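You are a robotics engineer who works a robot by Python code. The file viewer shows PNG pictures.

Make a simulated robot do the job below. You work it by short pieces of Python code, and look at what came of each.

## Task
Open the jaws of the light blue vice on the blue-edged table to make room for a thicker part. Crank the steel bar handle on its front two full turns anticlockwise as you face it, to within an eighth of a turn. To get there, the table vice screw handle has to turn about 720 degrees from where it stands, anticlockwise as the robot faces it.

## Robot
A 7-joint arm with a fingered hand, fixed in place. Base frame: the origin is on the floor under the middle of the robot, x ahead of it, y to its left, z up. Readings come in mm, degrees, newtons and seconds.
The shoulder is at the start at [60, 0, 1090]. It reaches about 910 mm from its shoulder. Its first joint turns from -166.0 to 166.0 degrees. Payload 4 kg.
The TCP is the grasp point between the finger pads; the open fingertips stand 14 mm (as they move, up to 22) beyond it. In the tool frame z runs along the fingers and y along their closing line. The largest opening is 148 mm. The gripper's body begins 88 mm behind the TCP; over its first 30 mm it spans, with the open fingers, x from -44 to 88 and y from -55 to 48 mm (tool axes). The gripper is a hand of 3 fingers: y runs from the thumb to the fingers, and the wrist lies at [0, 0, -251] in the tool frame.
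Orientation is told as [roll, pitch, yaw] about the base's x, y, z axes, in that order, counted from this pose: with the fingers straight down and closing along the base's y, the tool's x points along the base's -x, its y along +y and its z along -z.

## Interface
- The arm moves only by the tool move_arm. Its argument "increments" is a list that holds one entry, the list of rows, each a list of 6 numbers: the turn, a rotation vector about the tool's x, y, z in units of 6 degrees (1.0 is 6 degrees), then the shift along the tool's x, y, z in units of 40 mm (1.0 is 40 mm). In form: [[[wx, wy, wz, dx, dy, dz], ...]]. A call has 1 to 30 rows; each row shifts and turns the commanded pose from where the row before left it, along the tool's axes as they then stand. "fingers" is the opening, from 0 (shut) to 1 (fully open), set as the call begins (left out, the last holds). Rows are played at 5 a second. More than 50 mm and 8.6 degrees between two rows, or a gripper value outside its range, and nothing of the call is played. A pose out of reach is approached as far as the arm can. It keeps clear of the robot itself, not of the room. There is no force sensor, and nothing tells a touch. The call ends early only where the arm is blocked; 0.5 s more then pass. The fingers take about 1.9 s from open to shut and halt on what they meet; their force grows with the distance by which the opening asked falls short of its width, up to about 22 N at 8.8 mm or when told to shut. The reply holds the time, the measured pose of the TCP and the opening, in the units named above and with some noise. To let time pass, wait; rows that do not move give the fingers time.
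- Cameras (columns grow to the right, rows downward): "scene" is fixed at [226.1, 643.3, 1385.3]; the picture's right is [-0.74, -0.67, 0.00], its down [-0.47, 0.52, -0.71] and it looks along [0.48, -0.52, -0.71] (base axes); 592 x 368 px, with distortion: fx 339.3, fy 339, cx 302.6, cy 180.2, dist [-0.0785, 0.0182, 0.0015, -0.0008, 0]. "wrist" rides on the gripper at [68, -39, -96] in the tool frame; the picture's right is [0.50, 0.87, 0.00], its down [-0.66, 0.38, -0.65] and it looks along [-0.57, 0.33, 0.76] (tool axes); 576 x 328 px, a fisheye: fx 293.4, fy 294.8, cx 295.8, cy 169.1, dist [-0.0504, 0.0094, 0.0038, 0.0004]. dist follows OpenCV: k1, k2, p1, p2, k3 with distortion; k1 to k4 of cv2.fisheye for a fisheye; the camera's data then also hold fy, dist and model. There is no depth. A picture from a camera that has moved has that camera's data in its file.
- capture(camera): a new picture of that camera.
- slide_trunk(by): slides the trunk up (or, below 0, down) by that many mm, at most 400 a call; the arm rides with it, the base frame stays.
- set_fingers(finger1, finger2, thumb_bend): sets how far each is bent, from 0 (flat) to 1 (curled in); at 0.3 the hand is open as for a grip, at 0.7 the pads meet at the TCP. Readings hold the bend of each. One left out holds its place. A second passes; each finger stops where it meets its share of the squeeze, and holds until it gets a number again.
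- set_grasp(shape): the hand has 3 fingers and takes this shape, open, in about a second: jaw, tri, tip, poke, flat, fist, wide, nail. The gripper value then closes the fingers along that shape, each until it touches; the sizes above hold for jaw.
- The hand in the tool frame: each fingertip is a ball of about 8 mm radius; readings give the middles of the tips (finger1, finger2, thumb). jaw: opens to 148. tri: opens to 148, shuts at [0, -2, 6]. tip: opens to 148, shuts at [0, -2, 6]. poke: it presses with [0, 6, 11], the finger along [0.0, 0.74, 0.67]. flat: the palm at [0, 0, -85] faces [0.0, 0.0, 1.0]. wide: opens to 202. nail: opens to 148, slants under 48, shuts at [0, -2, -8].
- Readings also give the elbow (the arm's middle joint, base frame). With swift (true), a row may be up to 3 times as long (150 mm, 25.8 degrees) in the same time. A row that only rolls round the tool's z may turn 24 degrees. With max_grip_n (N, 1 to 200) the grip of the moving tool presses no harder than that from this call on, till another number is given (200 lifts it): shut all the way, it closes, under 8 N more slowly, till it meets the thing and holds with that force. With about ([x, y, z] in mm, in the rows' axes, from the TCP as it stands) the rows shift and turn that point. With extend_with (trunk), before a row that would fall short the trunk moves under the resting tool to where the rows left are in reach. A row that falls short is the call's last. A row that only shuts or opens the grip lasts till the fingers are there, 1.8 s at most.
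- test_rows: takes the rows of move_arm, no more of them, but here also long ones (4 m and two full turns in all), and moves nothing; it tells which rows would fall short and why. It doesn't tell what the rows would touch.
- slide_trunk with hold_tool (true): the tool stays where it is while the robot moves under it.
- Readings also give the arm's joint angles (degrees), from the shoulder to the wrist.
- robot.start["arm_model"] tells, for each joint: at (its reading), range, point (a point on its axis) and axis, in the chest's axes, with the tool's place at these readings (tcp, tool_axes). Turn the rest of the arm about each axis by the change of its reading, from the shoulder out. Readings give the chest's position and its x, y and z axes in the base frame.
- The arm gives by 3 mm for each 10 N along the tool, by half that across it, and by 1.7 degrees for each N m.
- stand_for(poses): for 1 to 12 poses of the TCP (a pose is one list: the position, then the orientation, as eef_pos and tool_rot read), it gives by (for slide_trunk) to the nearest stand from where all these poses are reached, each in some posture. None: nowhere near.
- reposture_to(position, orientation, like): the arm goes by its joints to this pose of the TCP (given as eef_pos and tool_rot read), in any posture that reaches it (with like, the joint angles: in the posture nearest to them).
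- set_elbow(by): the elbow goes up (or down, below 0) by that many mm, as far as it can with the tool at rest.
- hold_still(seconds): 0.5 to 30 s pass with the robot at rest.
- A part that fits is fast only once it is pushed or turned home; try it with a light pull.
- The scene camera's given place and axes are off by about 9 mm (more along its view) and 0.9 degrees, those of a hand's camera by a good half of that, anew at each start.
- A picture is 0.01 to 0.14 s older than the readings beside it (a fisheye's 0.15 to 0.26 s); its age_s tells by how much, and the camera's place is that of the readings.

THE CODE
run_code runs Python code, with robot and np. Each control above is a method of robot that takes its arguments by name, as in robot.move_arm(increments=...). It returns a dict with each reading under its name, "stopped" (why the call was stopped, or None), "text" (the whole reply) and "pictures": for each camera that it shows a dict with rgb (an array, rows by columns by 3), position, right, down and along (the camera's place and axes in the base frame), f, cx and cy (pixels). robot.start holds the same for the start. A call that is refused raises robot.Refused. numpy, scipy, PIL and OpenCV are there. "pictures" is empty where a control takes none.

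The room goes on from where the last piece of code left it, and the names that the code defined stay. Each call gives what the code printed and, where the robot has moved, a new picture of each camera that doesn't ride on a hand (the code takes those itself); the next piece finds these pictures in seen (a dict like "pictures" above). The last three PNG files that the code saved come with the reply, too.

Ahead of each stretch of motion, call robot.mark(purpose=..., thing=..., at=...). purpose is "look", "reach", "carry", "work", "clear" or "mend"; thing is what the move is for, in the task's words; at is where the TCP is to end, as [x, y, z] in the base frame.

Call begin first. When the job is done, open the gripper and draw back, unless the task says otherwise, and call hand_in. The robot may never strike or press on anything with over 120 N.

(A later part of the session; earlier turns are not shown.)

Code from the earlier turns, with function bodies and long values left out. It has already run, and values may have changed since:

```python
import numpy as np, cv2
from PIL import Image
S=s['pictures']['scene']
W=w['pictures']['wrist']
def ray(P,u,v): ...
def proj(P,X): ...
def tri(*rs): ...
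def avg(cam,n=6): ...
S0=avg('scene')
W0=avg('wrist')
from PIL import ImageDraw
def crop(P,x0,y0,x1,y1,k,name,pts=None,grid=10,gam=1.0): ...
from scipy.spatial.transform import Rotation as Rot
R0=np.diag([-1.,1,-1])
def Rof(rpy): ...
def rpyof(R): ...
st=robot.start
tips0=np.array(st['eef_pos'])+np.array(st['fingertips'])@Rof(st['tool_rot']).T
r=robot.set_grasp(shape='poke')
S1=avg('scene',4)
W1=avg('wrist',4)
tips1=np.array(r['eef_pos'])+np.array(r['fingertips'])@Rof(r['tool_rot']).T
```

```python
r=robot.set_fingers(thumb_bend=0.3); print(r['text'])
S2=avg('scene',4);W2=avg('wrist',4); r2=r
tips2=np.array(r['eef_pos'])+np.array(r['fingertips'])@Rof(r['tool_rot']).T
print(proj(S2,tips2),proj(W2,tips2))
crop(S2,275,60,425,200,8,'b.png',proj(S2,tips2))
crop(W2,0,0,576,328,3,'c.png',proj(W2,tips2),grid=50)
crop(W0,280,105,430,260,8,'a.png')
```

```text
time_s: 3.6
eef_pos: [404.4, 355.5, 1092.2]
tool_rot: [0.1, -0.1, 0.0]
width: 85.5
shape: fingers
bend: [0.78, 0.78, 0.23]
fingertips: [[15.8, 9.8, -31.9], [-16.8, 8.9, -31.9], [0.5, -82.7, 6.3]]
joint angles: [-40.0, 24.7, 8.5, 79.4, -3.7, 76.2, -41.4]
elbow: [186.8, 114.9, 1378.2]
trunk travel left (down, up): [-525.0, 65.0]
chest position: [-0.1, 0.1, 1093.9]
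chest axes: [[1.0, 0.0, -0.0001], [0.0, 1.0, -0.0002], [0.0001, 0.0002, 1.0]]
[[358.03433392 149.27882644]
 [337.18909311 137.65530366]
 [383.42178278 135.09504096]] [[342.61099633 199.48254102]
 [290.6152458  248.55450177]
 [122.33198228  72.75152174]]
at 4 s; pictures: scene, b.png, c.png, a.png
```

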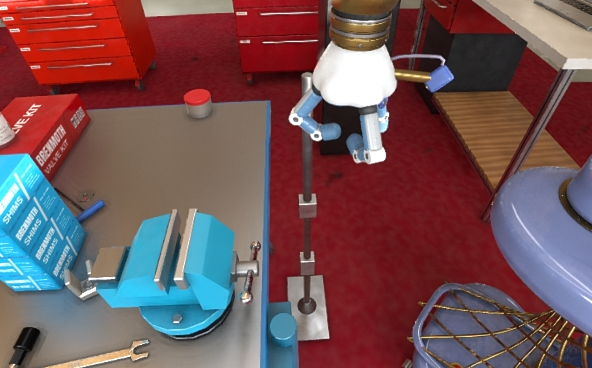

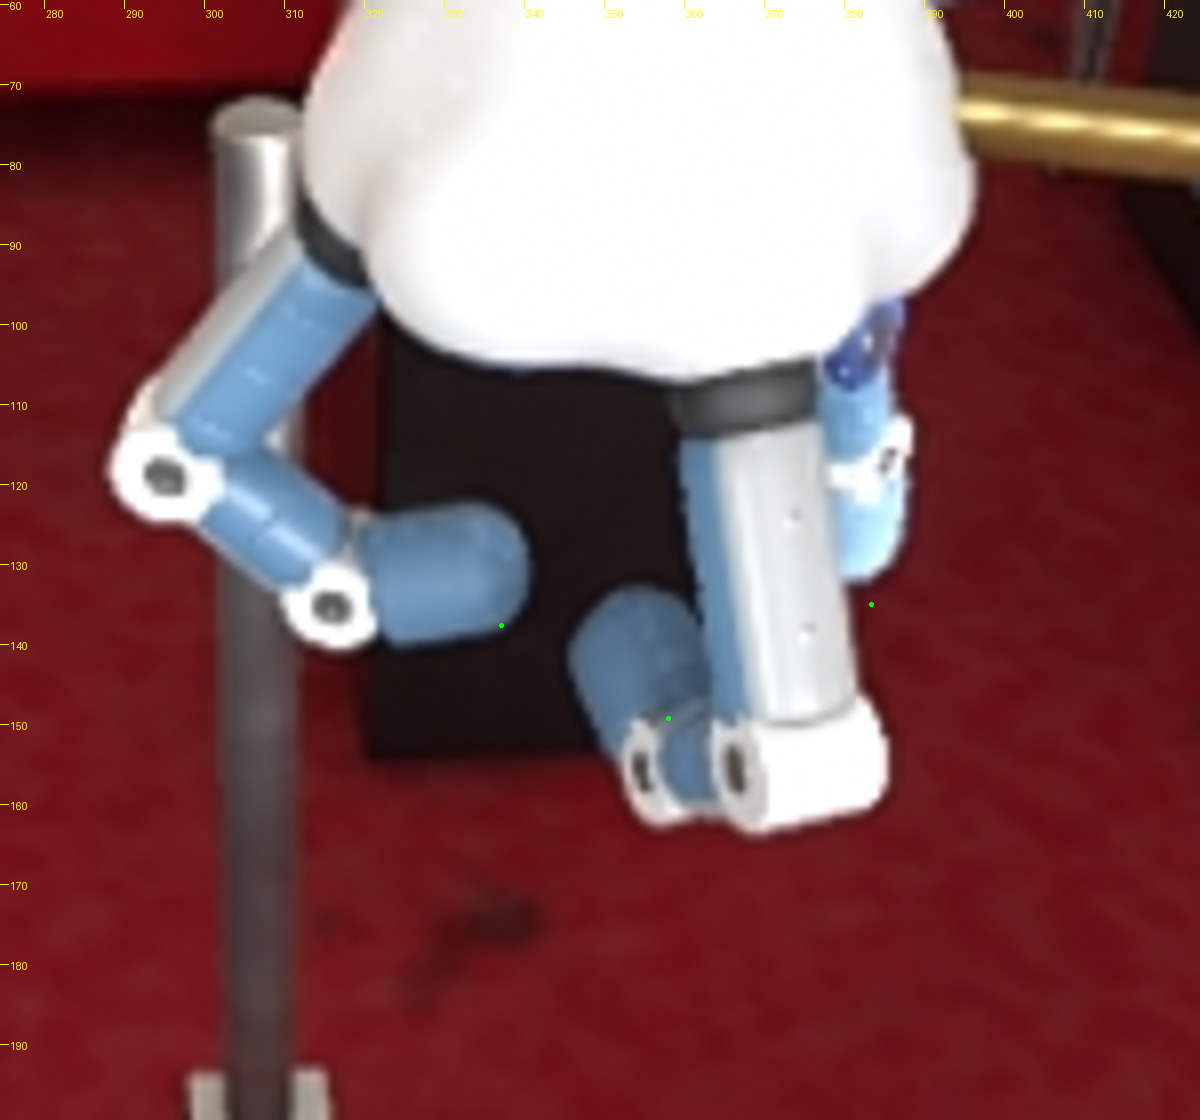

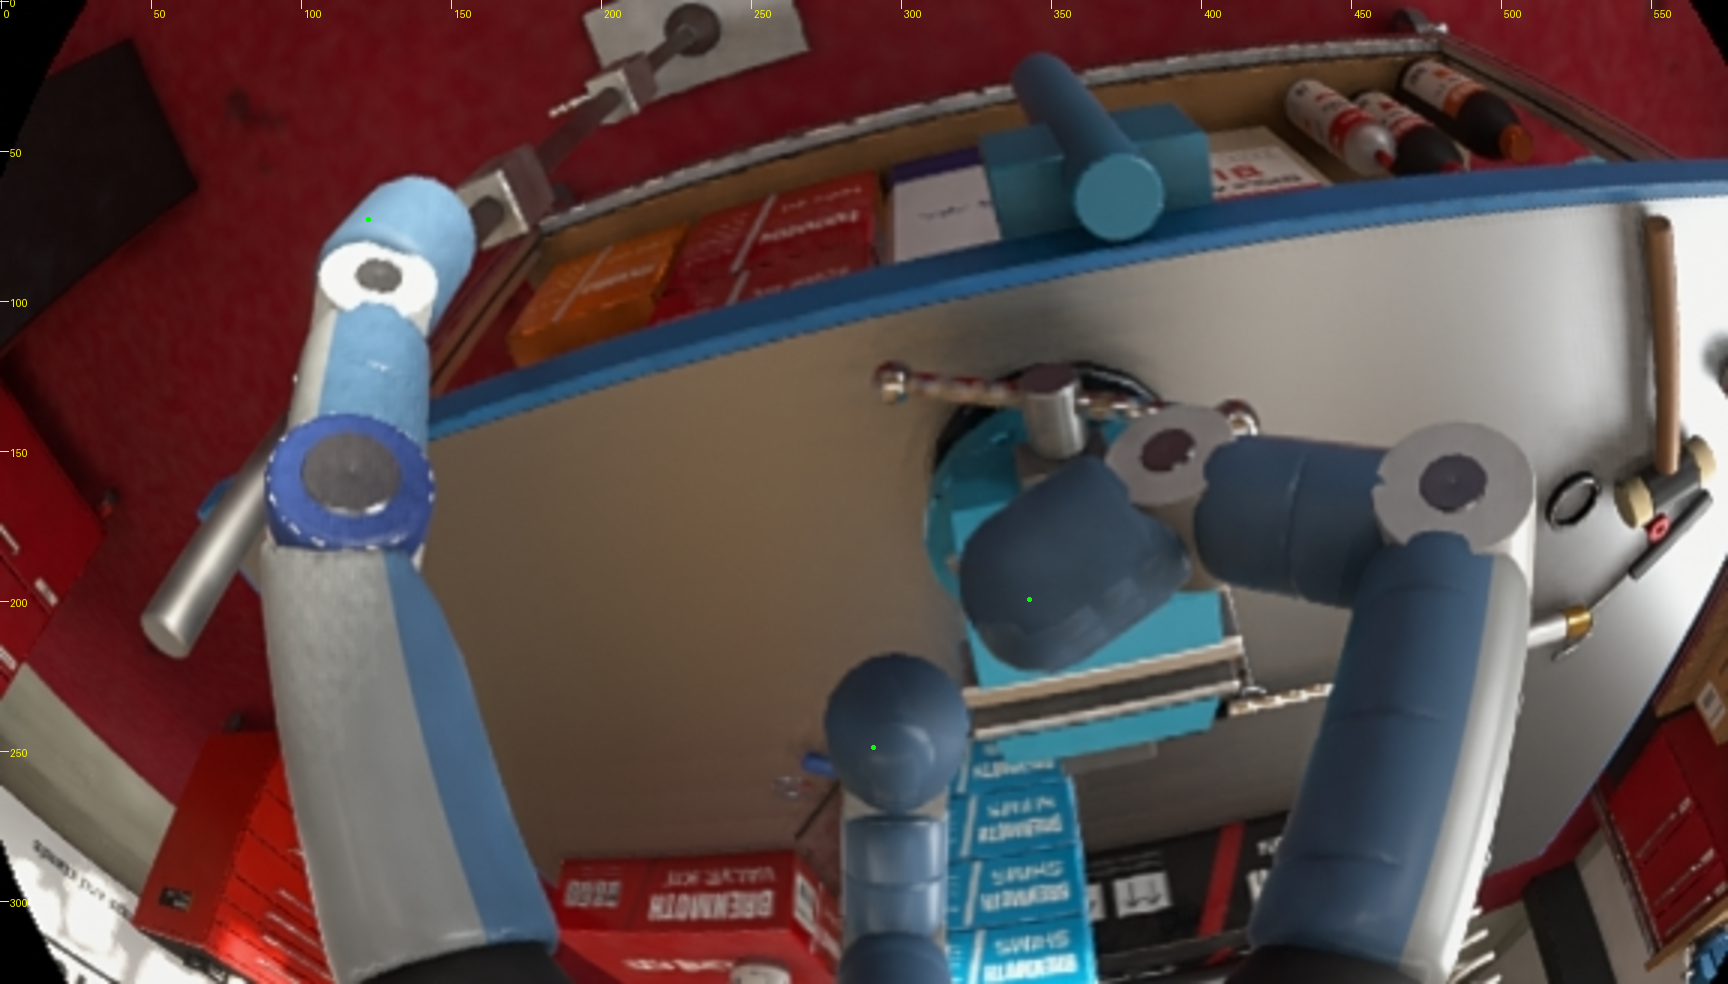

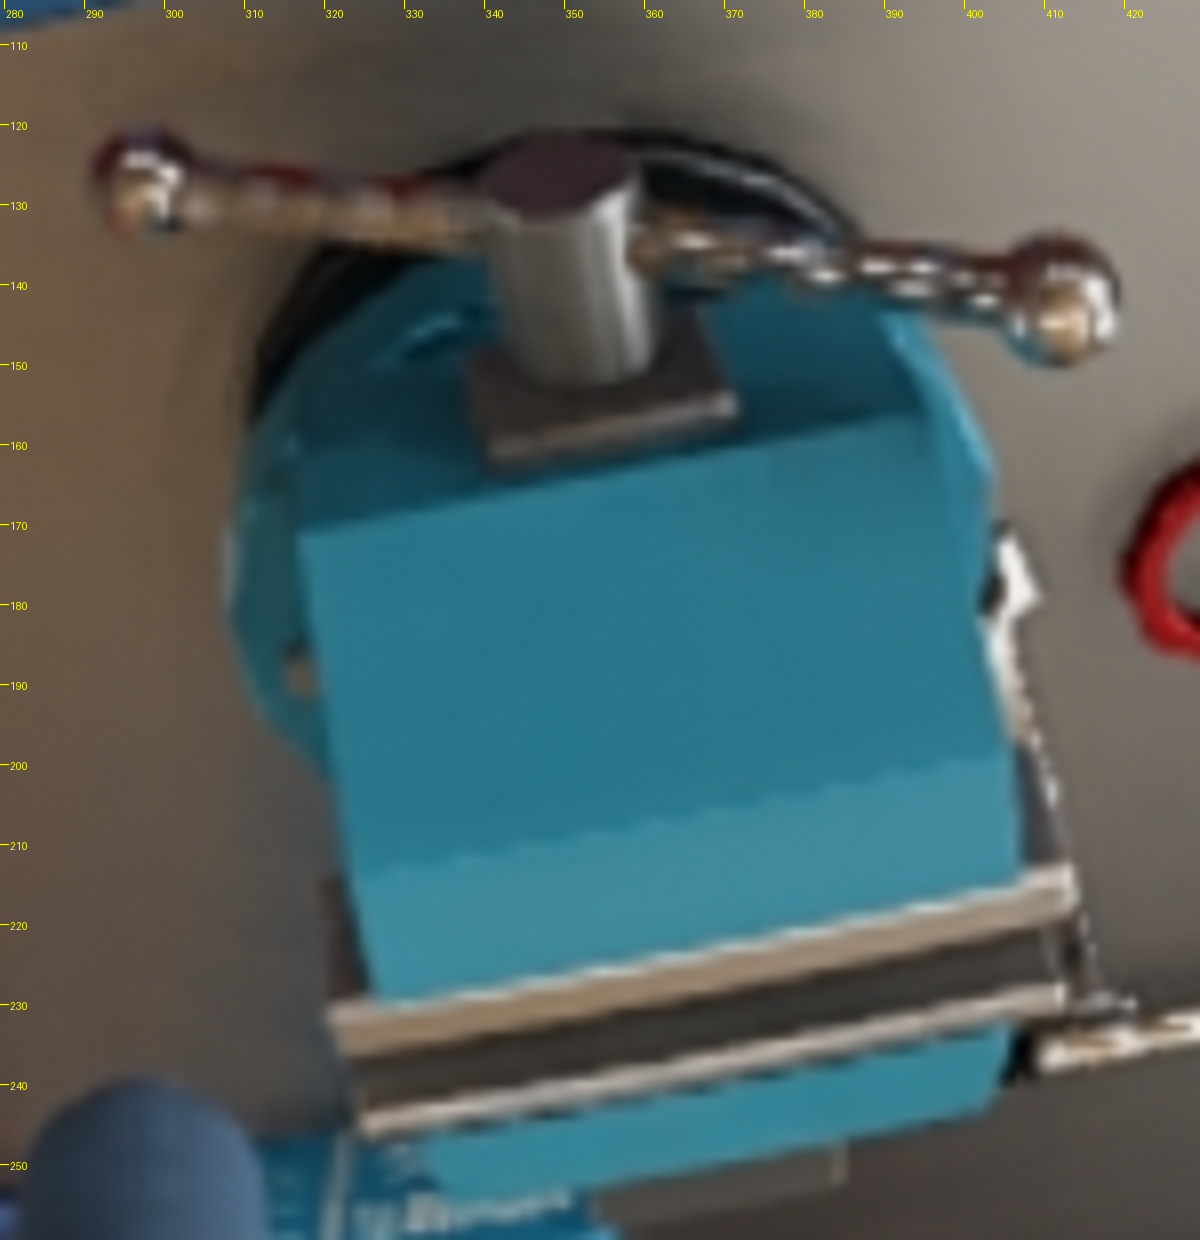

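```python
from scipy.optimize import least_squares
def corr(P,c):
    Q=dict(P); M=np.stack([P['right'],P['down'],P['along']],1)
    U,_,Vt=np.linalg.svd(M); M=U@Vt
    Q['position']=P['position']+M@c[:3]
    M2=M@Rot.from_rotvec(np.radians(c[3:6])).as_matrix()
    Q['right'],Q['down'],Q['along']=M2.T
    return Q
views={'S':('s',S0),'W0':('w',W0),'W2':('w',W2)}
obs={'ballR':{'S':(255.1,245.4),'W0':(297.2,127.3)},
'ballL':{'S':(245.7,297.3),'W0':(411.8,141.8)},
'hub':{'S':(257.0,267.6),'W0':(349.3,126.2)},
'faceR':{'S':(233.8,232.0),'W0':(316.7,171.4)},
'faceL':{'S':(228.3,290.8),'W0':(394.5,156.2)},
'chR':{'S':(210.8,214.5),'W0':(323.5,214.0)},
'chL':{'S':(201.5,273.8),'W0':(406,198.5)},
'fpR':{'S':(196,208.2),'W0':(320.5,230.5)},
'fpL':{'S':(182.3,278),'W0':(413.3,212.8)},
'rpR':{'S':(176.3,208.8),'W0':(324.3,243.8)},
'rpL':{'S':(158.3,279),'W0':(412.3,227.7)},
'post':{'S':(282.8,325.8),'W0':(372.8,65.3)},
'pole':{'S':(306.5,74.5),'W0':(54.5,210)},
'lid':{'S':(197.8,96.8),'W2':(115.5,239)}}
known=[('S',tips0[0],(375.2,196.8),1.5),('S',tips0[1],(284.5,144.8),1.5),('S',tips0[2],(380.5,124.3),1.5),
('S',tips1[2],(344.7,152.5),1.5),('S',tips1[1],(334,131.5),2),('S',tips2[1],(332.7,130.3),2),('S',tips2[0],(354,141.3),2),
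('W0',tips0[2],(134,78),4),('W0',tips0[1],(297,254),4),('W0',tips0[0],(462,79),4)]
level=[('faceR','faceL'),('chR','chL'),('fpR','fpL'),('rpR','rpL')]
def solve():
    names=list(obs)
    X0=[tri(*[ray(views[v][1],*uv) for v,uv in obs[n].items()])[0] for n in names]
    def res(p):
        V={k:corr(P,p[:6] if t=='s' else p[6:12]) for k,(t,P) in views.items()}
        X=dict(zip(names,p[12:].reshape(-1,3)))
        e=[p[:3]/[4,4,7],p[3:6]/.6,p[6:9]/2.5,p[9:12]/.35]
        for n in names:
            for v,uv in obs[n].items(): e.append((proj(V[v],X[n])[0]-uv)/.8)
        for v,Xk,uv,sg in known: e.append((proj(V[v],Xk)[0]-uv)/sg)
        for a_,b_ in level: e.append([(X[a_][2]-X[b_][2])/1.])
        return np.concatenate(e)
    o=least_squares(res,np.r_[np.zeros(12),np.ravel(X0)],loss='soft_l1')
    return o.x[:6],o.x[6:12],dict(zip(names,o.x[12:].reshape(-1,3))),o
cs,cw,X,o=solve()
np.set_printoptions(precision=2,suppress=True,linewidth=150)
print(cs,cw,o.cost); print(o.fun)
for n in X: print(n,X[n])
for a_,b_ in level+[('ballR','ballL')]:
    d=X[a_]-X[b_]; print(a_,np.linalg.norm(d),np.degrees(np.arctan2(d[1],d[0]))+90,np.degrees(np.arcsin(d[2]/np.linalg.norm(d))))
C=(X['ballR']+X['ballL'])/2; print(C)
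```

```text
[ 1.67  4.76  4.46 -0.83  0.08  0.84] [-0.89  1.21 -2.91  0.   -0.12 -0.16] 10.31639574595094
[ 0.42  1.19  0.64 -1.39  0.14  1.4  -0.36  0.48 -1.16  0.01 -0.35 -0.46 -0.12 -0.14  0.06 -0.13 -0.27 -0.24  0.14 -0.28  0.19  0.18 -0.09  0.19
 -0.23  0.12 -0.14 -0.21 -0.52 -1.09  0.57 -0.59  0.42 -0.02  0.13  0.5   0.    0.45 -0.39 -0.03  0.32 -0.03  0.13  0.42  0.04  0.42 -0.38  0.01
  0.32 -0.09  0.18  0.48  0.01  0.45 -0.45 -0.04 -0.38 -0.23  0.15 -0.38 -0.02  0.24 -0.13  0.09 -0.   -0.    0.   -0.   -0.68  1.2   0.29  0.48
 -0.72  0.44  0.1   0.03  0.11 -1.9   1.17 -1.2   1.12 -1.05 -0.13  0.32  0.07 -0.38  0.13  0.04  0.16 -0.3  -0.27 -0.31]
ballR [539.02 434.11 826.29]
ballL [434.62 536.95 913.22]
hub [479.11 478.44 868.86]
faceR [545.37 467.65 898.86]
faceL [469.79 543.8  898.69]
chR [564.92 488.08 950.65]
chL [489.25 564.07 950.95]
fpR [588.27 498.62 957.55]
fpL [499.63 587.12 957.82]
rpR [611.8  520.88 957.51]
rpL [523.22 610.67 957.82]
post [410.59 495.91 765.76]
pole [ 630.52  178.44 1046.91]
lid [1080.47  178.29  815.86]
faceR 107.29201178237213 44.78613991538197 0.0871677530974944
chR 107.24156728710129 44.87882672890991 -0.15992608425591362
fpR 125.2573693584361 45.04512351561114 -0.12212029476691999
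rpR 126.12161656226533 44.61363111839157 -0.14224261963346085
ballR 170.38748226505626 45.43055785066546 -30.67934636076362
[486.82 485.53 869.76]
at 4 s; pictures: none, as the robot has not moved
```

```python
Wc=corr(W2,cw); Rr=Rof(r2['tool_rot'])
Rc=np.stack([W2['right'],W2['down'],W2['along']],1)
Mt=np.array([[.5,.866,0],[-.655,.378,-.654],[-.567,.327,.756]]).T
def fing(u,v,az,off):
    o_,d=ray(Wc,u,v); d=Mt@Rc.T@d; o_=np.array([68,-39,-96.])+Mt@cw[:3]
    e=np.array([np.cos(np.radians(az)),np.sin(np.radians(az)),0]); n=np.cross([0,0,1],e); n*=np.sign(n@o_)
    t=(off-n@o_)/(n@d); p=o_+t*d; return round(p@e,1),round(p[2],1),round(t,1)
print('f1 DIP',fing(389,150,30,9),'PIP',fing(484,160.5,30,10),'tip',fing(347,193,30,0))
print('th DIP',fing(126,91.3,-90,9),'PIP',fing(117,157.5,-90,10),'tip',fing(137,78,-90,0))
up=np.array([0,0,1.])
def frame(h):
    a=np.array([np.cos(np.radians(h)),np.sin(np.radians(h)),0]); return a,np.cross(a,up)
a,rt=frame(45)
def Rwork(q):
    q=np.radians(q); z=a*np.cos(q)+up*np.sin(q); y=up*np.cos(q)-a*np.sin(q); return np.stack([np.cross(y,z),y,z],1)
TIP=np.array([0,-82,6.])
def tcp_for(th,rad,dep,R): 
    t=np.radians(th); return C+rad*(np.cos(t)*rt+np.sin(t)*up)+dep*a-R@TIP
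def rows_for(p,R,poses):
    rows=[]
    for p2,R2 in poses:
        rows.append(list(np.degrees(Rot.from_matrix(R.T@R2).as_rotvec())/6)+list(R.T@(p2-p)/40)); p,R=p2,R2
    return [[float(x) for x in r_] for r_ in rows]
def interp(p,R,p2,R2,n,ease=True):
    rv=Rot.from_matrix(R.T@R2).as_rotvec(); out=[]
    w=np.ones(n)
    if ease and n>=6: w[0]=w[-1]=.4; w[1]=w[-2]=.8
    for s_ in np.cumsum(w)/w.sum(): out.append((p+s_*(p2-p),R@Rot.from_rotvec(rv*s_).as_matrix()))
    return out
cp=np.array([405.3,356.4,1092.8]); cR=Rof([0,0,0])
RW=Rwork(11); print(rpyof(RW))
pre=tcp_for(115,58,-70,RW); print(pre)
path=interp(cp,cR,pre,RW,17)
rows=rows_for(cp,cR,path); print(np.abs(rows).max(0))
t=robot.test_rows(increments=[rows]); print(t['text'])
circ=[(tcp_for(115,58,10,RW),RW)]+[(tcp_for(115+k*45,58,10,RW),RW) for k in range(1,9)]
t=robot.test_rows(increments=[rows_for(cp,cR,path+circ)]); print(t['text'])
```

```text
f1 DIP (np.float64(37.6), np.float64(-28.9), np.float64(92.4)) PIP (np.float64(61.4), np.float64(-49.1), np.float64(80.5)) tip (np.float64(18.9), np.float64(-30.4), np.float64(99.4))
th DIP (np.float64(73.1), np.float64(-18.5), np.float64(105.3)) PIP (np.float64(60.6), np.float64(-47.9), np.float64(80.2)) tip (np.float64(79.0), np.float64(5.6), np.float64(130.8))
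[101.   0. -45.]
[ 404.76  438.13 1001.67]
[1.03 0.43 0.35 0.1  0.13 0.19]
every row is in reach
fingertips at the last pose, as now bent (base frame): [[370.0, 426.0, 1004.0], [392.0, 403.0, 1003.0], [420.0, 453.0, 921.0]]
every row is in reach
fingertips at the last pose, as now bent (base frame): [[426.0, 482.0, 1004.0], [449.0, 460.0, 1003.0], [476.0, 510.0, 921.0]]
at 4 s; pictures: scene
```

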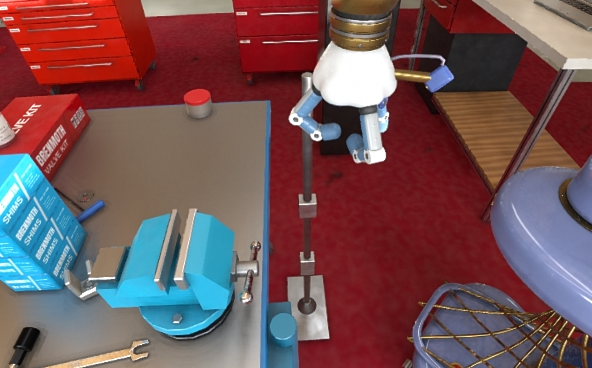

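```python
robot.mark(purpose='reach',thing='steel bar handle of the vice',at=[float(x) for x in pre])
r=robot.move_arm(increments=[rows]); print(r['text'])
cp,cR=pre,RW
S3=avg('scene',5);W3=avg('wrist',5); r3=r
tips3=np.array(r['eef_pos'])+np.array(r['fingertips'])@Rof(r['tool_rot']).T
names=list(X)
crop(corr(W3,cw),0,0,576,328,3,'c.png',proj(corr(W3,cw),[X[n] for n in names]+list(tips3)),grid=50)
crop(S3,200,170,400,350,7,'b.png',proj(corr(S3,cs),[X[n] for n in names]+list(tips3)))
print(dict(zip(names,proj(corr(W3,cw),[X[n] for n in names]))))
```

```text
time_s: 7.6
eef_pos: [405.4, 437.4, 999.2]
tool_rot: [100.9, 0.2, -45.1]
width: 85.6
shape: fingers
bend: [0.78, 0.78, 0.2]
fingertips: [[15.8, 9.8, -31.9], [-16.8, 8.9, -31.9], [0.5, -82.7, 6.3]]
joint angles: [2.7, 88.4, 62.7, 130.6, -28.9, -90.4, -68.0]
elbow: [397.7, 17.3, 1075.5]
joints allow a turn about the tool's z of: [260.0, -220.0]
trunk travel left (down, up): [-525.0, 65.0]
chest position: [0.2, 1.1, 1090.2]
chest axes: [[1.0, 0.0, -0.0001], [0.0, 1.0, -0.0003], [0.0001, 0.0003, 1.0]]
{'ballR': array([ 41.16, 108.71]), 'ballL': array([184.74, -49.42]), 'hub': array([83.49, 44.08]), 'faceR': array([124.41,  91.74]), 'faceL': array([162.52, -31.61]), 'chR': array([183.94,  90.61]), 'chL': array([231.71, -15.72]), 'fpR': array([191.06,  87.84]), 'fpL': array([244.75, -25.61]), 'rpR': array([194.73,  74.06]), 'rpL': array([244.71, -29.56]), 'post': array([-55.8 , -55.18]), 'pole': array([204.14, 350.92]), 'lid': array([ 95.2 , 234.11])}
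at 8 s; pictures: scene, c.png, b.png
```

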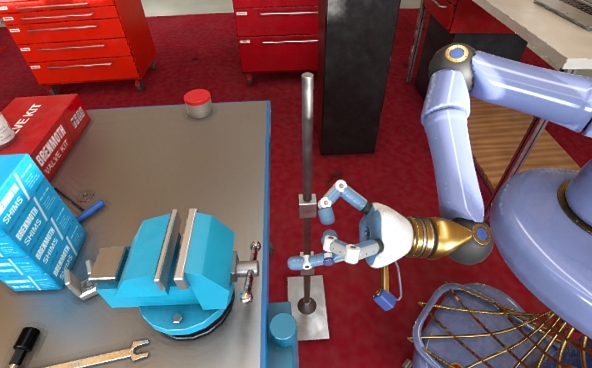

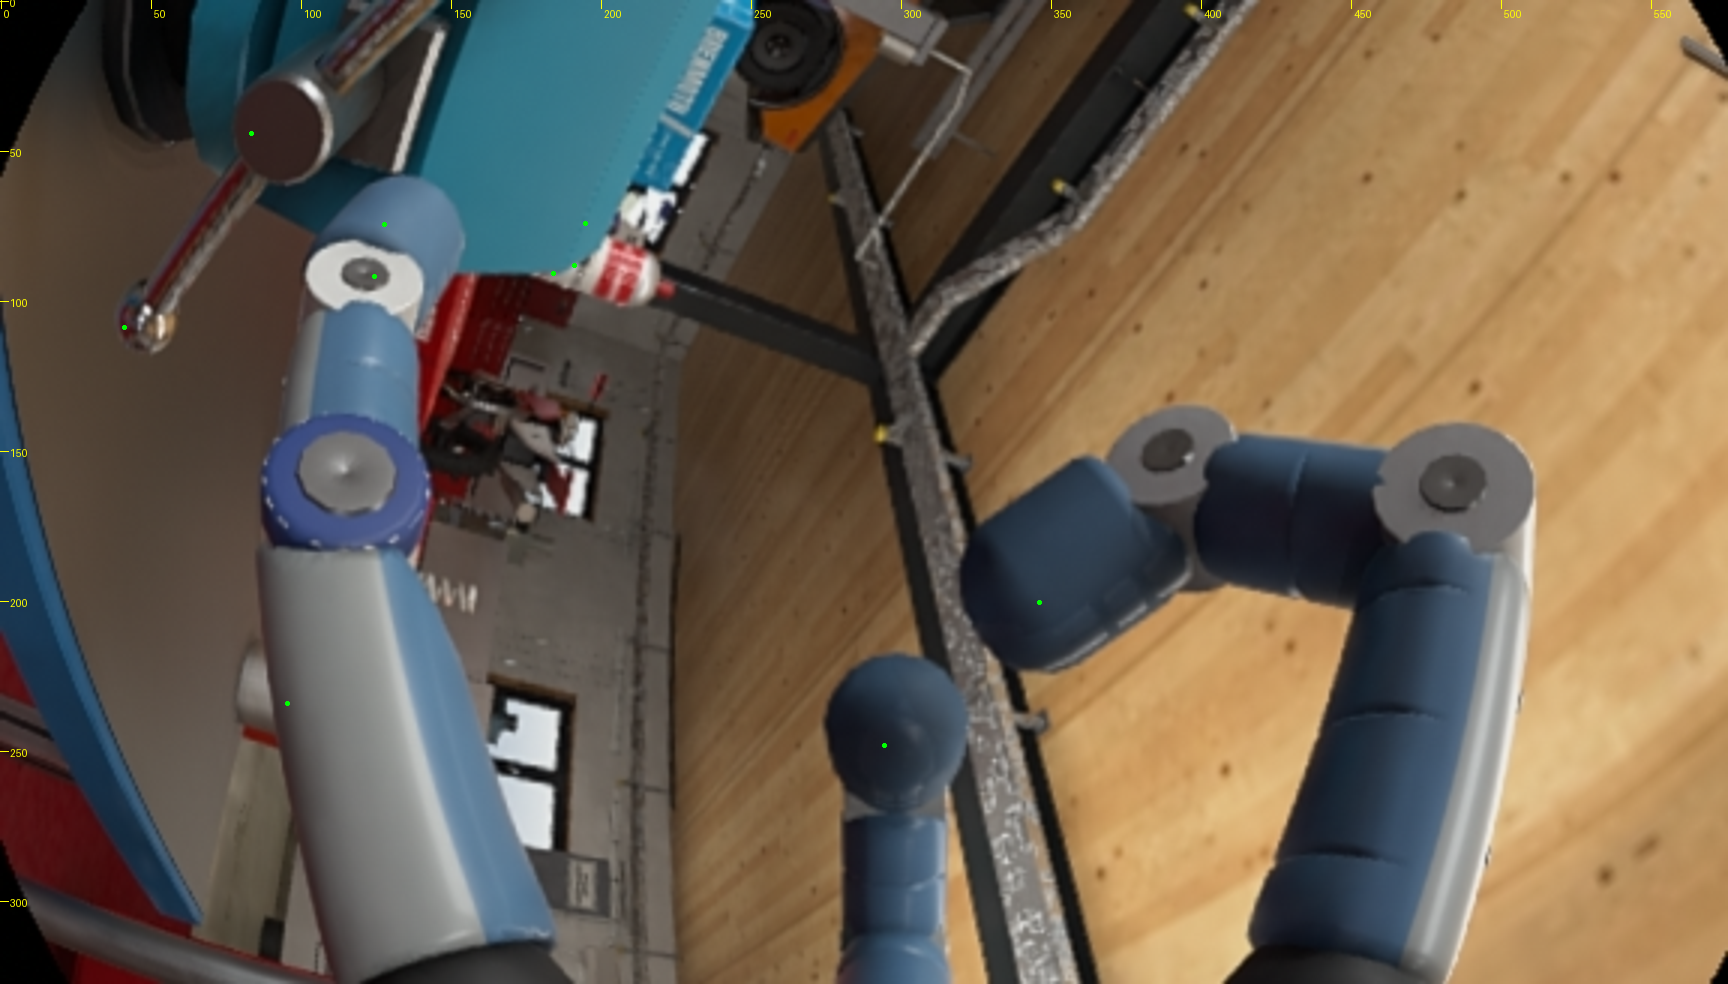

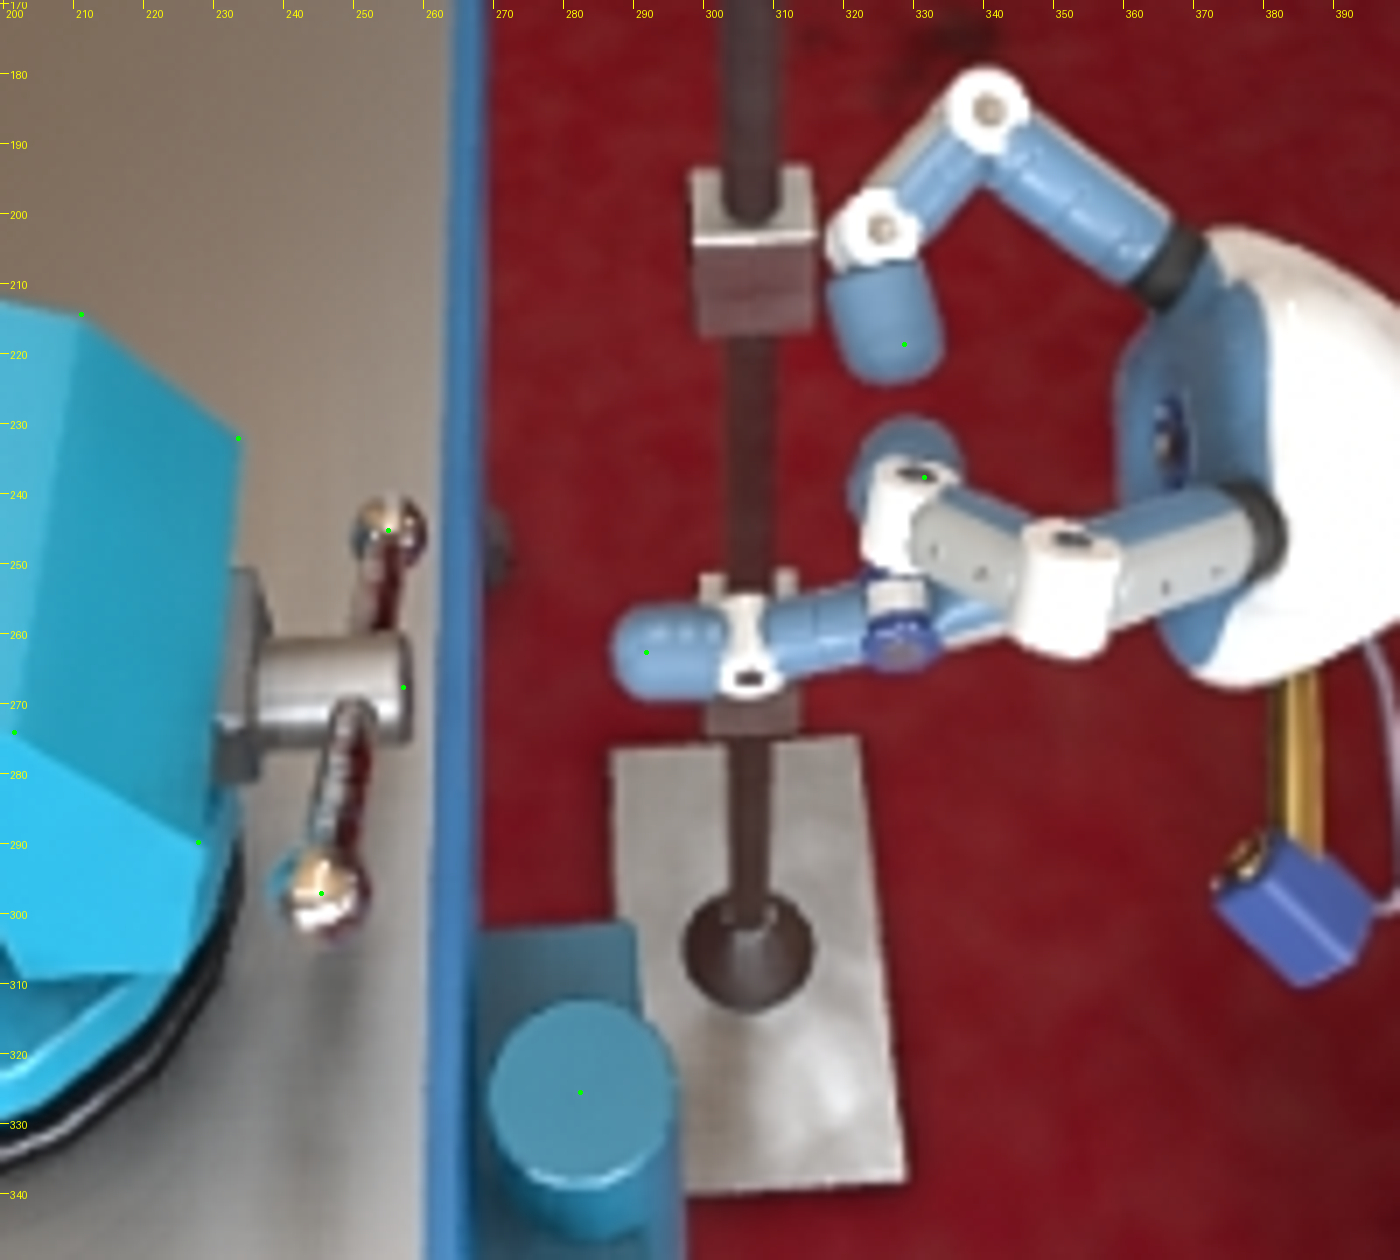

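```python
crop(W3,20,0,220,130,8,'a.png')
views['W3']=('w',W3)
obs['hub']['W3']=(93.0,43.2); obs['ballR']['W3']=(48.3,105.3)
known+= [('S',tips3[2],(293.8,262.7),1.),('S',tips3[1],(326.3,216.5),1.5),('S',tips3[0],(329,237.3),1.5)]
cs,cw,X,o=solve()
print(cs,cw,o.cost); print(o.fun)
for n in X: print(n,X[n])
for a_,b_ in level+[('ballR','ballL')]:
    d=X[a_]-X[b_]; print(a_,np.linalg.norm(d),np.degrees(np.arctan2(d[1],d[0]))+90,np.degrees(np.arcsin(d[2]/np.linalg.norm(d))))
C=(X['ballR']+X['ballL'])/2; print(C)
for n in X: print(n,np.array([rt,up,a])@(X[n]-C))
print('thumb',np.array([rt,up,a])@(tips3[2]-C))
```

```text
[ 2.02  6.2   2.57 -0.6   0.03  1.21] [-0.6   1.62 -5.73 -0.42  0.07 -0.26] 17.377250555766803
[ 0.51  1.55  0.37 -1.01  0.05  2.01 -0.24  0.65 -2.29 -1.21  0.21 -0.73 -0.36 -0.15  0.76  0.15 -0.24  0.36 -0.15 -0.14  0.08 -0.16  0.6  -0.6
  0.14  0.58 -0.23 -0.23 -0.38  0.05 -0.12 -0.37 -0.42 -1.07  0.6  -0.47  0.25 -0.15  0.17  0.28  0.04  0.42 -0.35  0.02  0.17 -0.17  0.17  0.2
  0.08  0.39 -0.33  0.07  0.2  -0.21  0.22  0.28  0.04  0.43 -0.41  0.01 -0.23 -0.14  0.09 -0.23 -0.    0.06 -0.03  0.02  0.02  0.28 -0.19  0.19
 -0.8   0.9   0.24  0.85 -1.11  0.49 -0.11  0.09 -0.12 -1.79  0.94 -1.08  0.87 -1.05  0.32 -0.02 -0.32 -1.37 -0.96 -0.19 -1.3   0.32  1.76  1.5
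  1.93  0.17  0.21 -0.26 -0.22 -0.27]
ballR [537.96 436.37 832.52]
ballL [434.15 538.36 917.14]
hub [478.17 479.42 875.12]
faceR [544.59 469.06 903.57]
faceL [469.12 545.1  903.36]
chR [563.74 489.3  955.41]
chL [488.17 565.2  955.67]
fpR [586.79 499.74 962.63]
fpL [498.34 588.1  962.85]
rpR [609.95 521.86 963.04]
rpL [521.64 611.42 963.32]
post [411.01 497.61 770.11]
pole [ 626.25  181.65 1052.2 ]
lid [1065.73  184.9   830.38]
faceR 107.13496639735112 44.78609352351126 0.11107470745091051
chR 107.10109044869839 44.872651995081 -0.1365703177572232
fpR 125.0214841149079 45.03115850910504 -0.09903106998129357
rpR 125.77397787669693 44.59866882582134 -0.12496650958845784
ballR 168.3423278819773 45.50367350873631 -30.175659829108632
[486.05 487.37 874.83]
ballR [ 72.76 -42.31   0.64]
ballL [-72.76  42.31  -0.64]
hub [  0.04   0.29 -11.19]
faceR [54.34 28.73 28.45]
faceL [-52.8   28.53  28.85]
chR [53.56 80.58 56.3 ]
chL [-53.54  80.84  56.54]
fpR [62.48 87.8  79.99]
fpL [-62.54  88.02  79.92]
rpR [ 63.22  88.21 112.  ]
rpL [-62.55  88.48 112.89]
post [ -60.31 -104.73  -45.82]
pole [ 315.31  177.37 -117.04]
lid [623.76 -44.45 196.02]
thumb [-22.44  44.35 -70.54]
at 8 s; pictures: a.png
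```

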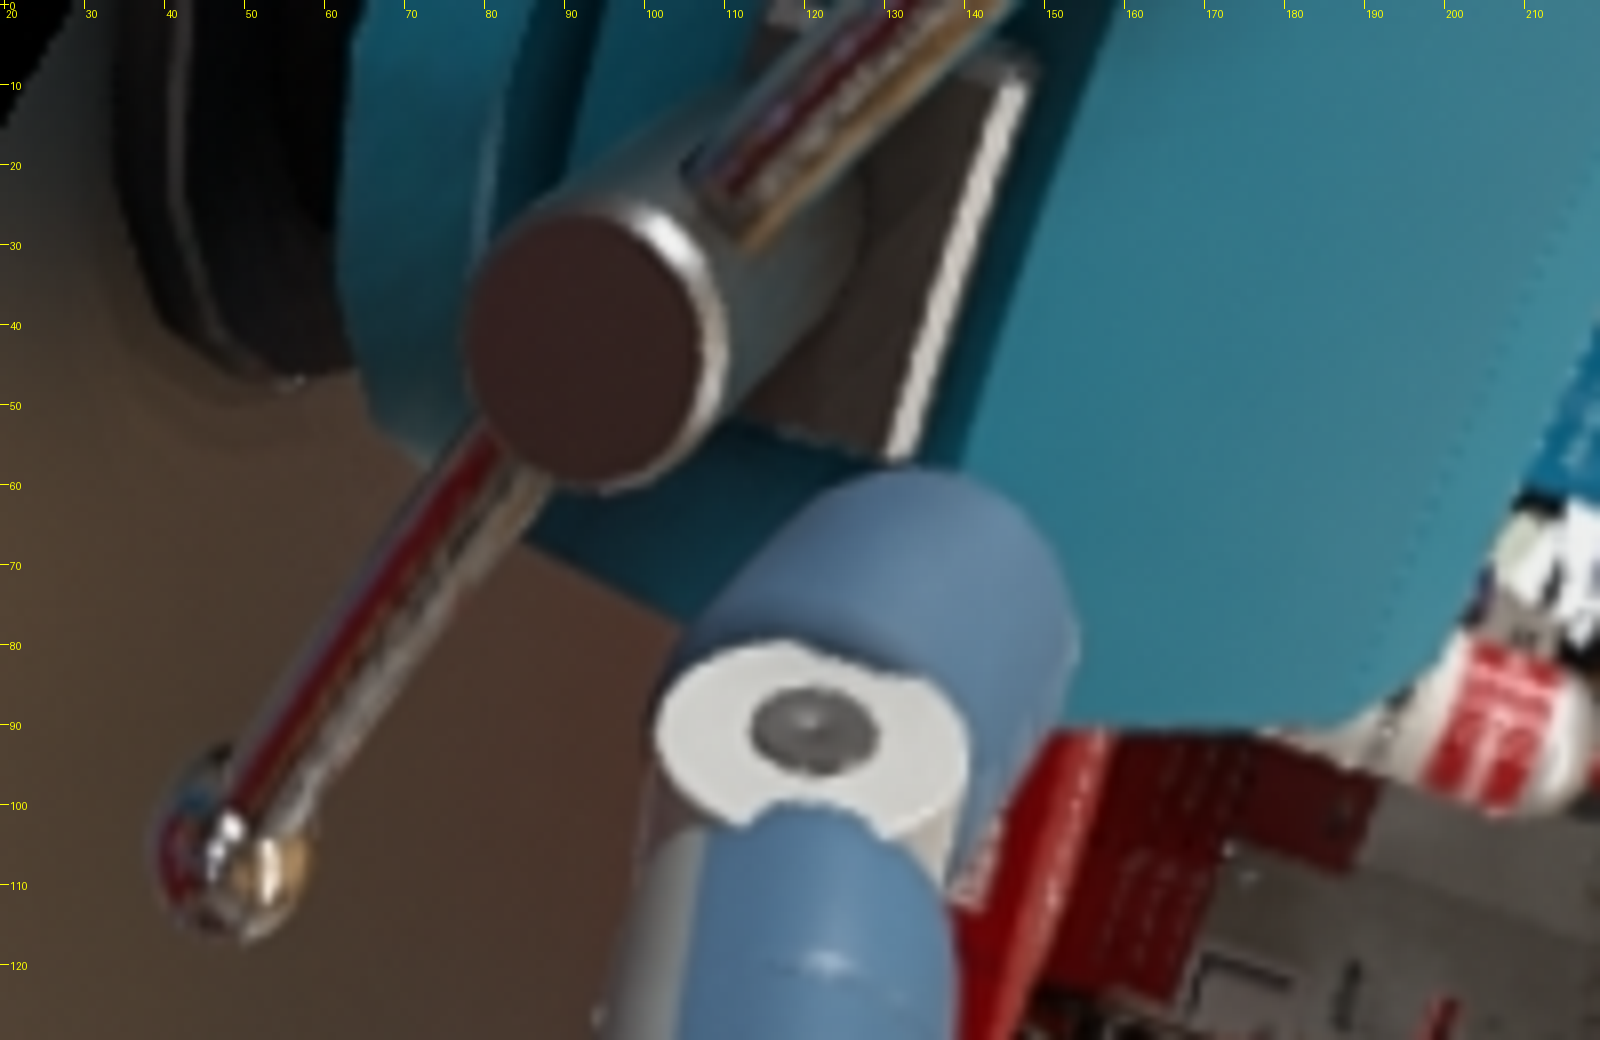

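```python
RAD=57.; PITCH=4.; TH0=136.
def dep_at(th): return 8.-PITCH*max(0,th-TH0)/360
def go(poses):
    global cp,cR
    r=robot.move_arm(increments=[rows_for(cp,cR,poses)]); cp,cR=poses[-1]
    tp=np.array(r['eef_pos'])+Rof(r['tool_rot'])@np.array(r['fingertips'][2])
    l=np.array([rt,up,a])@(tp-C)
    print(r['text']); print('stopped',r['stopped'],'cmd',cp,'err',np.array(r['eef_pos'])-cp,'tip local',l,'r',np.hypot(l[0],l[1]),'th',np.degrees(np.arctan2(l[1],l[0]))%360)
    return r,tp
def look(tp,phi,dep):
    S=avg('scene',4);W=avg('wrist',3)
    e=np.cos(np.radians(phi))*rt+np.sin(np.radians(phi))*up
    pts=[C+dep*a+84*e,C+dep*a-84*e,C+(dep-11.2)*a,tp]
    crop(S,140,190,340,350,7,'b.png',proj(corr(S,cs),pts)); crop(W,0,0,330,328,3,'c.png',proj(corr(W,cw),pts),grid=50)
    print(proj(corr(S,cs),pts),proj(corr(W,cw),pts))
    return S,W
ins=[(tcp_for(115,RAD,d,RW),RW) for d in (-60,-42,-24,-9,1,6)]+[(tcp_for(118,RAD,8,RW),RW)]
robot.mark(purpose='reach',thing='steel bar handle of the vice',at=[float(x) for x in ins[-1][0]])
r,tp=go(ins)
l=np.array([rt,up,a])@(tp-C)
if r['stopped'] is None and abs(l[2]-8)<3.5:
    ths=[124,131,139,149,161,174,187,200,213,226,238,248,255]
    arc=[(tcp_for(t_,RAD,dep_at(t_),RW),RW) for t_ in ths]
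    robot.mark(purpose='work',thing='steel bar handle of the vice',at=[float(x) for x in arc[-1][0]])
    r,tp=go(arc)
S4,W4=look(tp,270,-1.3)
```

```text
time_s: 9.2
eef_pos: [457.0, 497.4, 1003.2]
tool_rot: [100.9, 0.1, -45.1]
width: 85.6
shape: fingers
bend: [0.78, 0.78, 0.2]
fingertips: [[15.8, 9.8, -31.9], [-16.8, 8.9, -31.9], [0.5, -82.7, 6.3]]
joint angles: [-2.5, 87.7, 65.4, 115.3, -25.3, -80.2, -63.8]
elbow: [392.4, 48.4, 1084.5]
joints allow a turn about the tool's z of: [260.0, -230.0]
trunk travel left (down, up): [-521.0, 69.0]
chest position: [0.2, 1.2, 1090.2]
chest axes: [[1.0, 0.0, -0.0001], [0.0, 1.0, -0.0004], [0.0001, 0.0004, 1.0]]
stopped None cmd [ 457.56  496.72 1004.51] err [-0.56  0.68 -1.31] tip local [-28.24  48.35   8.38] r 55.99395243975851 th 120.28865291239622
time_s: 12.3
eef_pos: [465.2, 488.4, 897.7]
tool_rot: [100.9, 0.2, -45.1]
width: 85.5
shape: fingers
bend: [0.78, 0.78, 0.21]
fingertips: [[15.8, 9.8, -31.9], [-16.8, 8.9, -31.9], [0.0, -81.1, 6.8]]
joint angles: [-4.8, 97.4, 55.2, 105.7, -36.9, -81.4, -56.1]
elbow: [386.1, 58.9, 1023.3]
joints allow a turn about the tool's z of: [240.0, -230.0]
trunk travel left (down, up): [-521.0, 69.0]
chest position: [0.1, 1.0, 1090.7]
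chest axes: [[1.0, 0.0, 0.0], [0.0, 1.0, -0.0002], [0.0, 0.0002, 1.0]]
stopped None cmd [465.12 487.29 899.12] err [ 0.08  1.11 -1.42] tip local [-15.71 -55.48   8.  ] r 57.666125651754435 th 254.18879574504027
[[257.25 290.69]
 [244.63 238.76]
 [258.28 267.19]
 [249.92 291.82]] [[ 72.56  97.77]
 [366.59 185.71]
 [236.66 162.99]
 [137.6   73.44]]
at 12 s; pictures: scene, b.png, c.png
```

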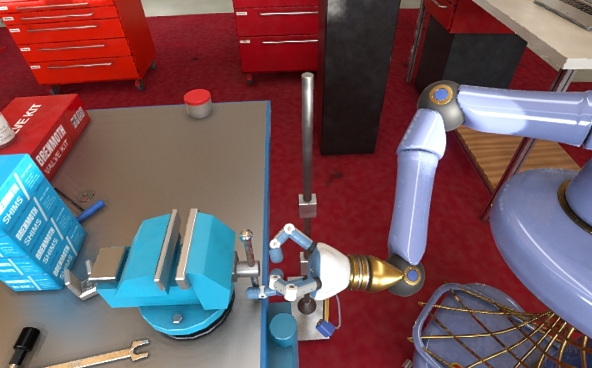

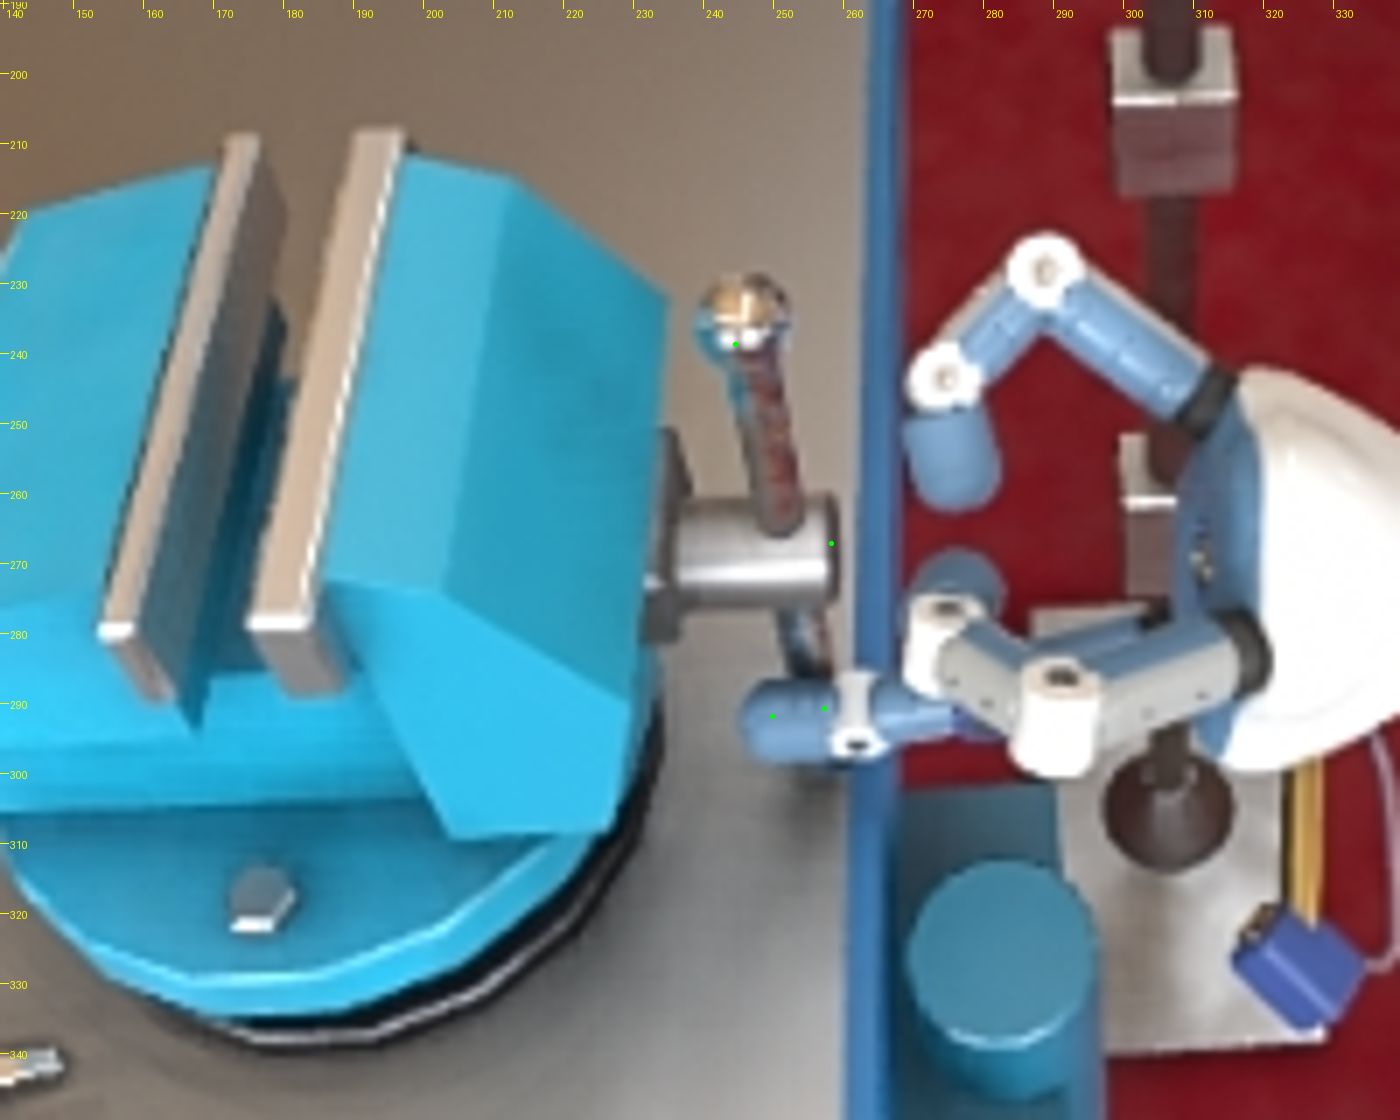

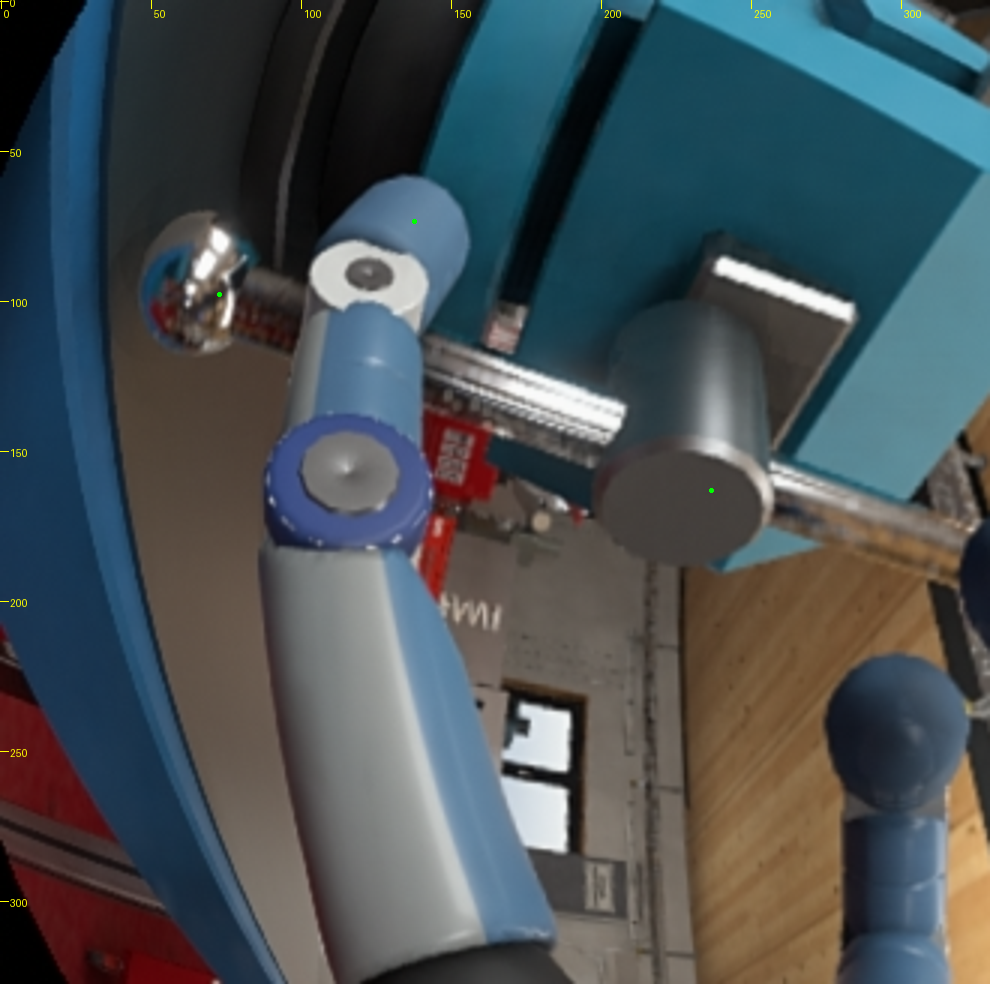

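```python
def shift(Sa,Sb,box):
    x0,y0,x1,y1=box
    def g(S):
        A=S['rgb'].astype(np.float32); return cv2.GaussianBlur(A,(0,0),.8)
    A,B=g(Sa),g(Sb); best=[]
    for dx in np.arange(-2,16,.05):
        Bs=cv2.warpAffine(B,np.float32([[1,0,-dx],[0,1,0.045*dx]]),B.shape[1::-1],flags=cv2.INTER_CUBIC)
        u=np.diff(A[y0:y1,x0:x1],axis=1).ravel(); v=np.diff(Bs[y0:y1,x0:x1],axis=1).ravel()
        best.append((np.corrcoef(u,v)[0,1],dx))
    return max(best)
pp=proj(corr(S0,cs),[X['fpL'],X['fpL']-10*a,X['fpR'],X['fpR']-10*a]); print(pp)
pxmm=((pp[1,0]-pp[0,0])+(pp[3,0]-pp[2,0]))/20
q=shift(S3,S4,(183,215,212,262)); print(q,q[1]/pxmm, 'fixed',shift(S3,S4,(140,215,168,262)))
def ballang(S,u,v,dep):
    o_,d=ray(corr(S,cs),u,v); t=((C+dep*a-o_)@a)/(d@a)
    best=min((np.linalg.norm(proj(corr(S,cs),C+dep*a+84.2*(np.cos(np.radians(p))*rt+np.sin(np.radians(p))*up))[0]-[u,v]),p) for p in np.arange(0,360,.5))
    return best
print(ballang(S4,245.8,235,-1.6))
print(np.array([rt,up,a])@(tri(ray(corr(S4,cs),258.2,267.4),ray(corr(W4,cw),227,167),ray(corr(W3,cw),93,43.2))[0]-C))
```

```text
[[182.36 278.31]
 [189.64 277.94]
 [196.14 208.06]
 [202.3  207.72]]
(np.float64(0.9779158797694444), np.float64(1.2500000000000027)) 1.8584778527745092 fixed (np.float64(0.9951388014031353), np.float64(0.0500000000000016))
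(np.float64(0.739186712494885), np.float64(85.0))
[  1.63  -1.83 -11.89]
at 12 s; pictures: none, as the robot has not moved
```

```python
PITCH=5.6
def steps(t0,t1,n):
    w=np.ones(n); w[0]=w[-1]=.45; w[1]=w[-2]=.8
    return t0+(t1-t0)*np.cumsum(w)/w.sum()
arc=[(tcp_for(t_,RAD,dep_at(t_),RW),RW) for t_ in steps(255,615,26)]
print(robot.test_rows(increments=[rows_for(cp,cR,arc)])['text'])
robot.mark(purpose='work',thing='steel bar handle of the vice',at=[float(x) for x in arc[-1][0]])
r,tp=go(arc)
S5,W5=look(tp,265,-7.4)
q=shift(S3,S5,(183,215,212,262)); print(q,q[1]/pxmm, 'fixed',shift(S3,S5,(140,215,168,262)))
```

```text
every row is in reach
fingertips at the last pose, as now bent (base frame): [[426.0, 470.0, 901.0], [449.0, 448.0, 900.0], [476.0, 498.0, 819.0]]
time_s: 17.9
eef_pos: [460.7, 484.2, 897.2]
tool_rot: [100.9, 0.2, -45.1]
width: 84.7
shape: fingers
bend: [0.78, 0.78, 0.21]
fingertips: [[15.8, 9.8, -31.9], [-16.8, 8.9, -31.9], [0.0, -81.1, 6.8]]
joint angles: [-5.6, 95.6, 53.3, 107.0, -35.8, -83.6, -54.6]
elbow: [388.0, 60.1, 1030.2]
joints allow a turn about the tool's z of: [240.0, -230.0]
trunk travel left (down, up): [-521.0, 69.0]
chest position: [0.1, 1.0, 1090.4]
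chest axes: [[1.0, 0.0001, 0.0], [-0.0001, 1.0, -0.0002], [0.0, 0.0002, 1.0]]
stopped None cmd [460.78 482.96 899.12] err [-0.08  1.24 -1.92] tip local [-15.92 -55.98   1.85] r 58.20504686591666 th 254.12198424933908
[[260.43 294.1 ]
 [248.96 234.64]
 [261.92 266.97]
 [253.44 291.86]] [[ 73.24  83.03]
 [357.61 191.07]
 [234.88 160.8 ]
 [135.38  71.26]]
(np.float64(0.9743495511134344), np.float64(5.150000000000007)) 7.656928753430971 fixed (np.float64(0.9949801253093244), np.float64(0.0500000000000016))
at 18 s; pictures: scene, b.png, c.png
```

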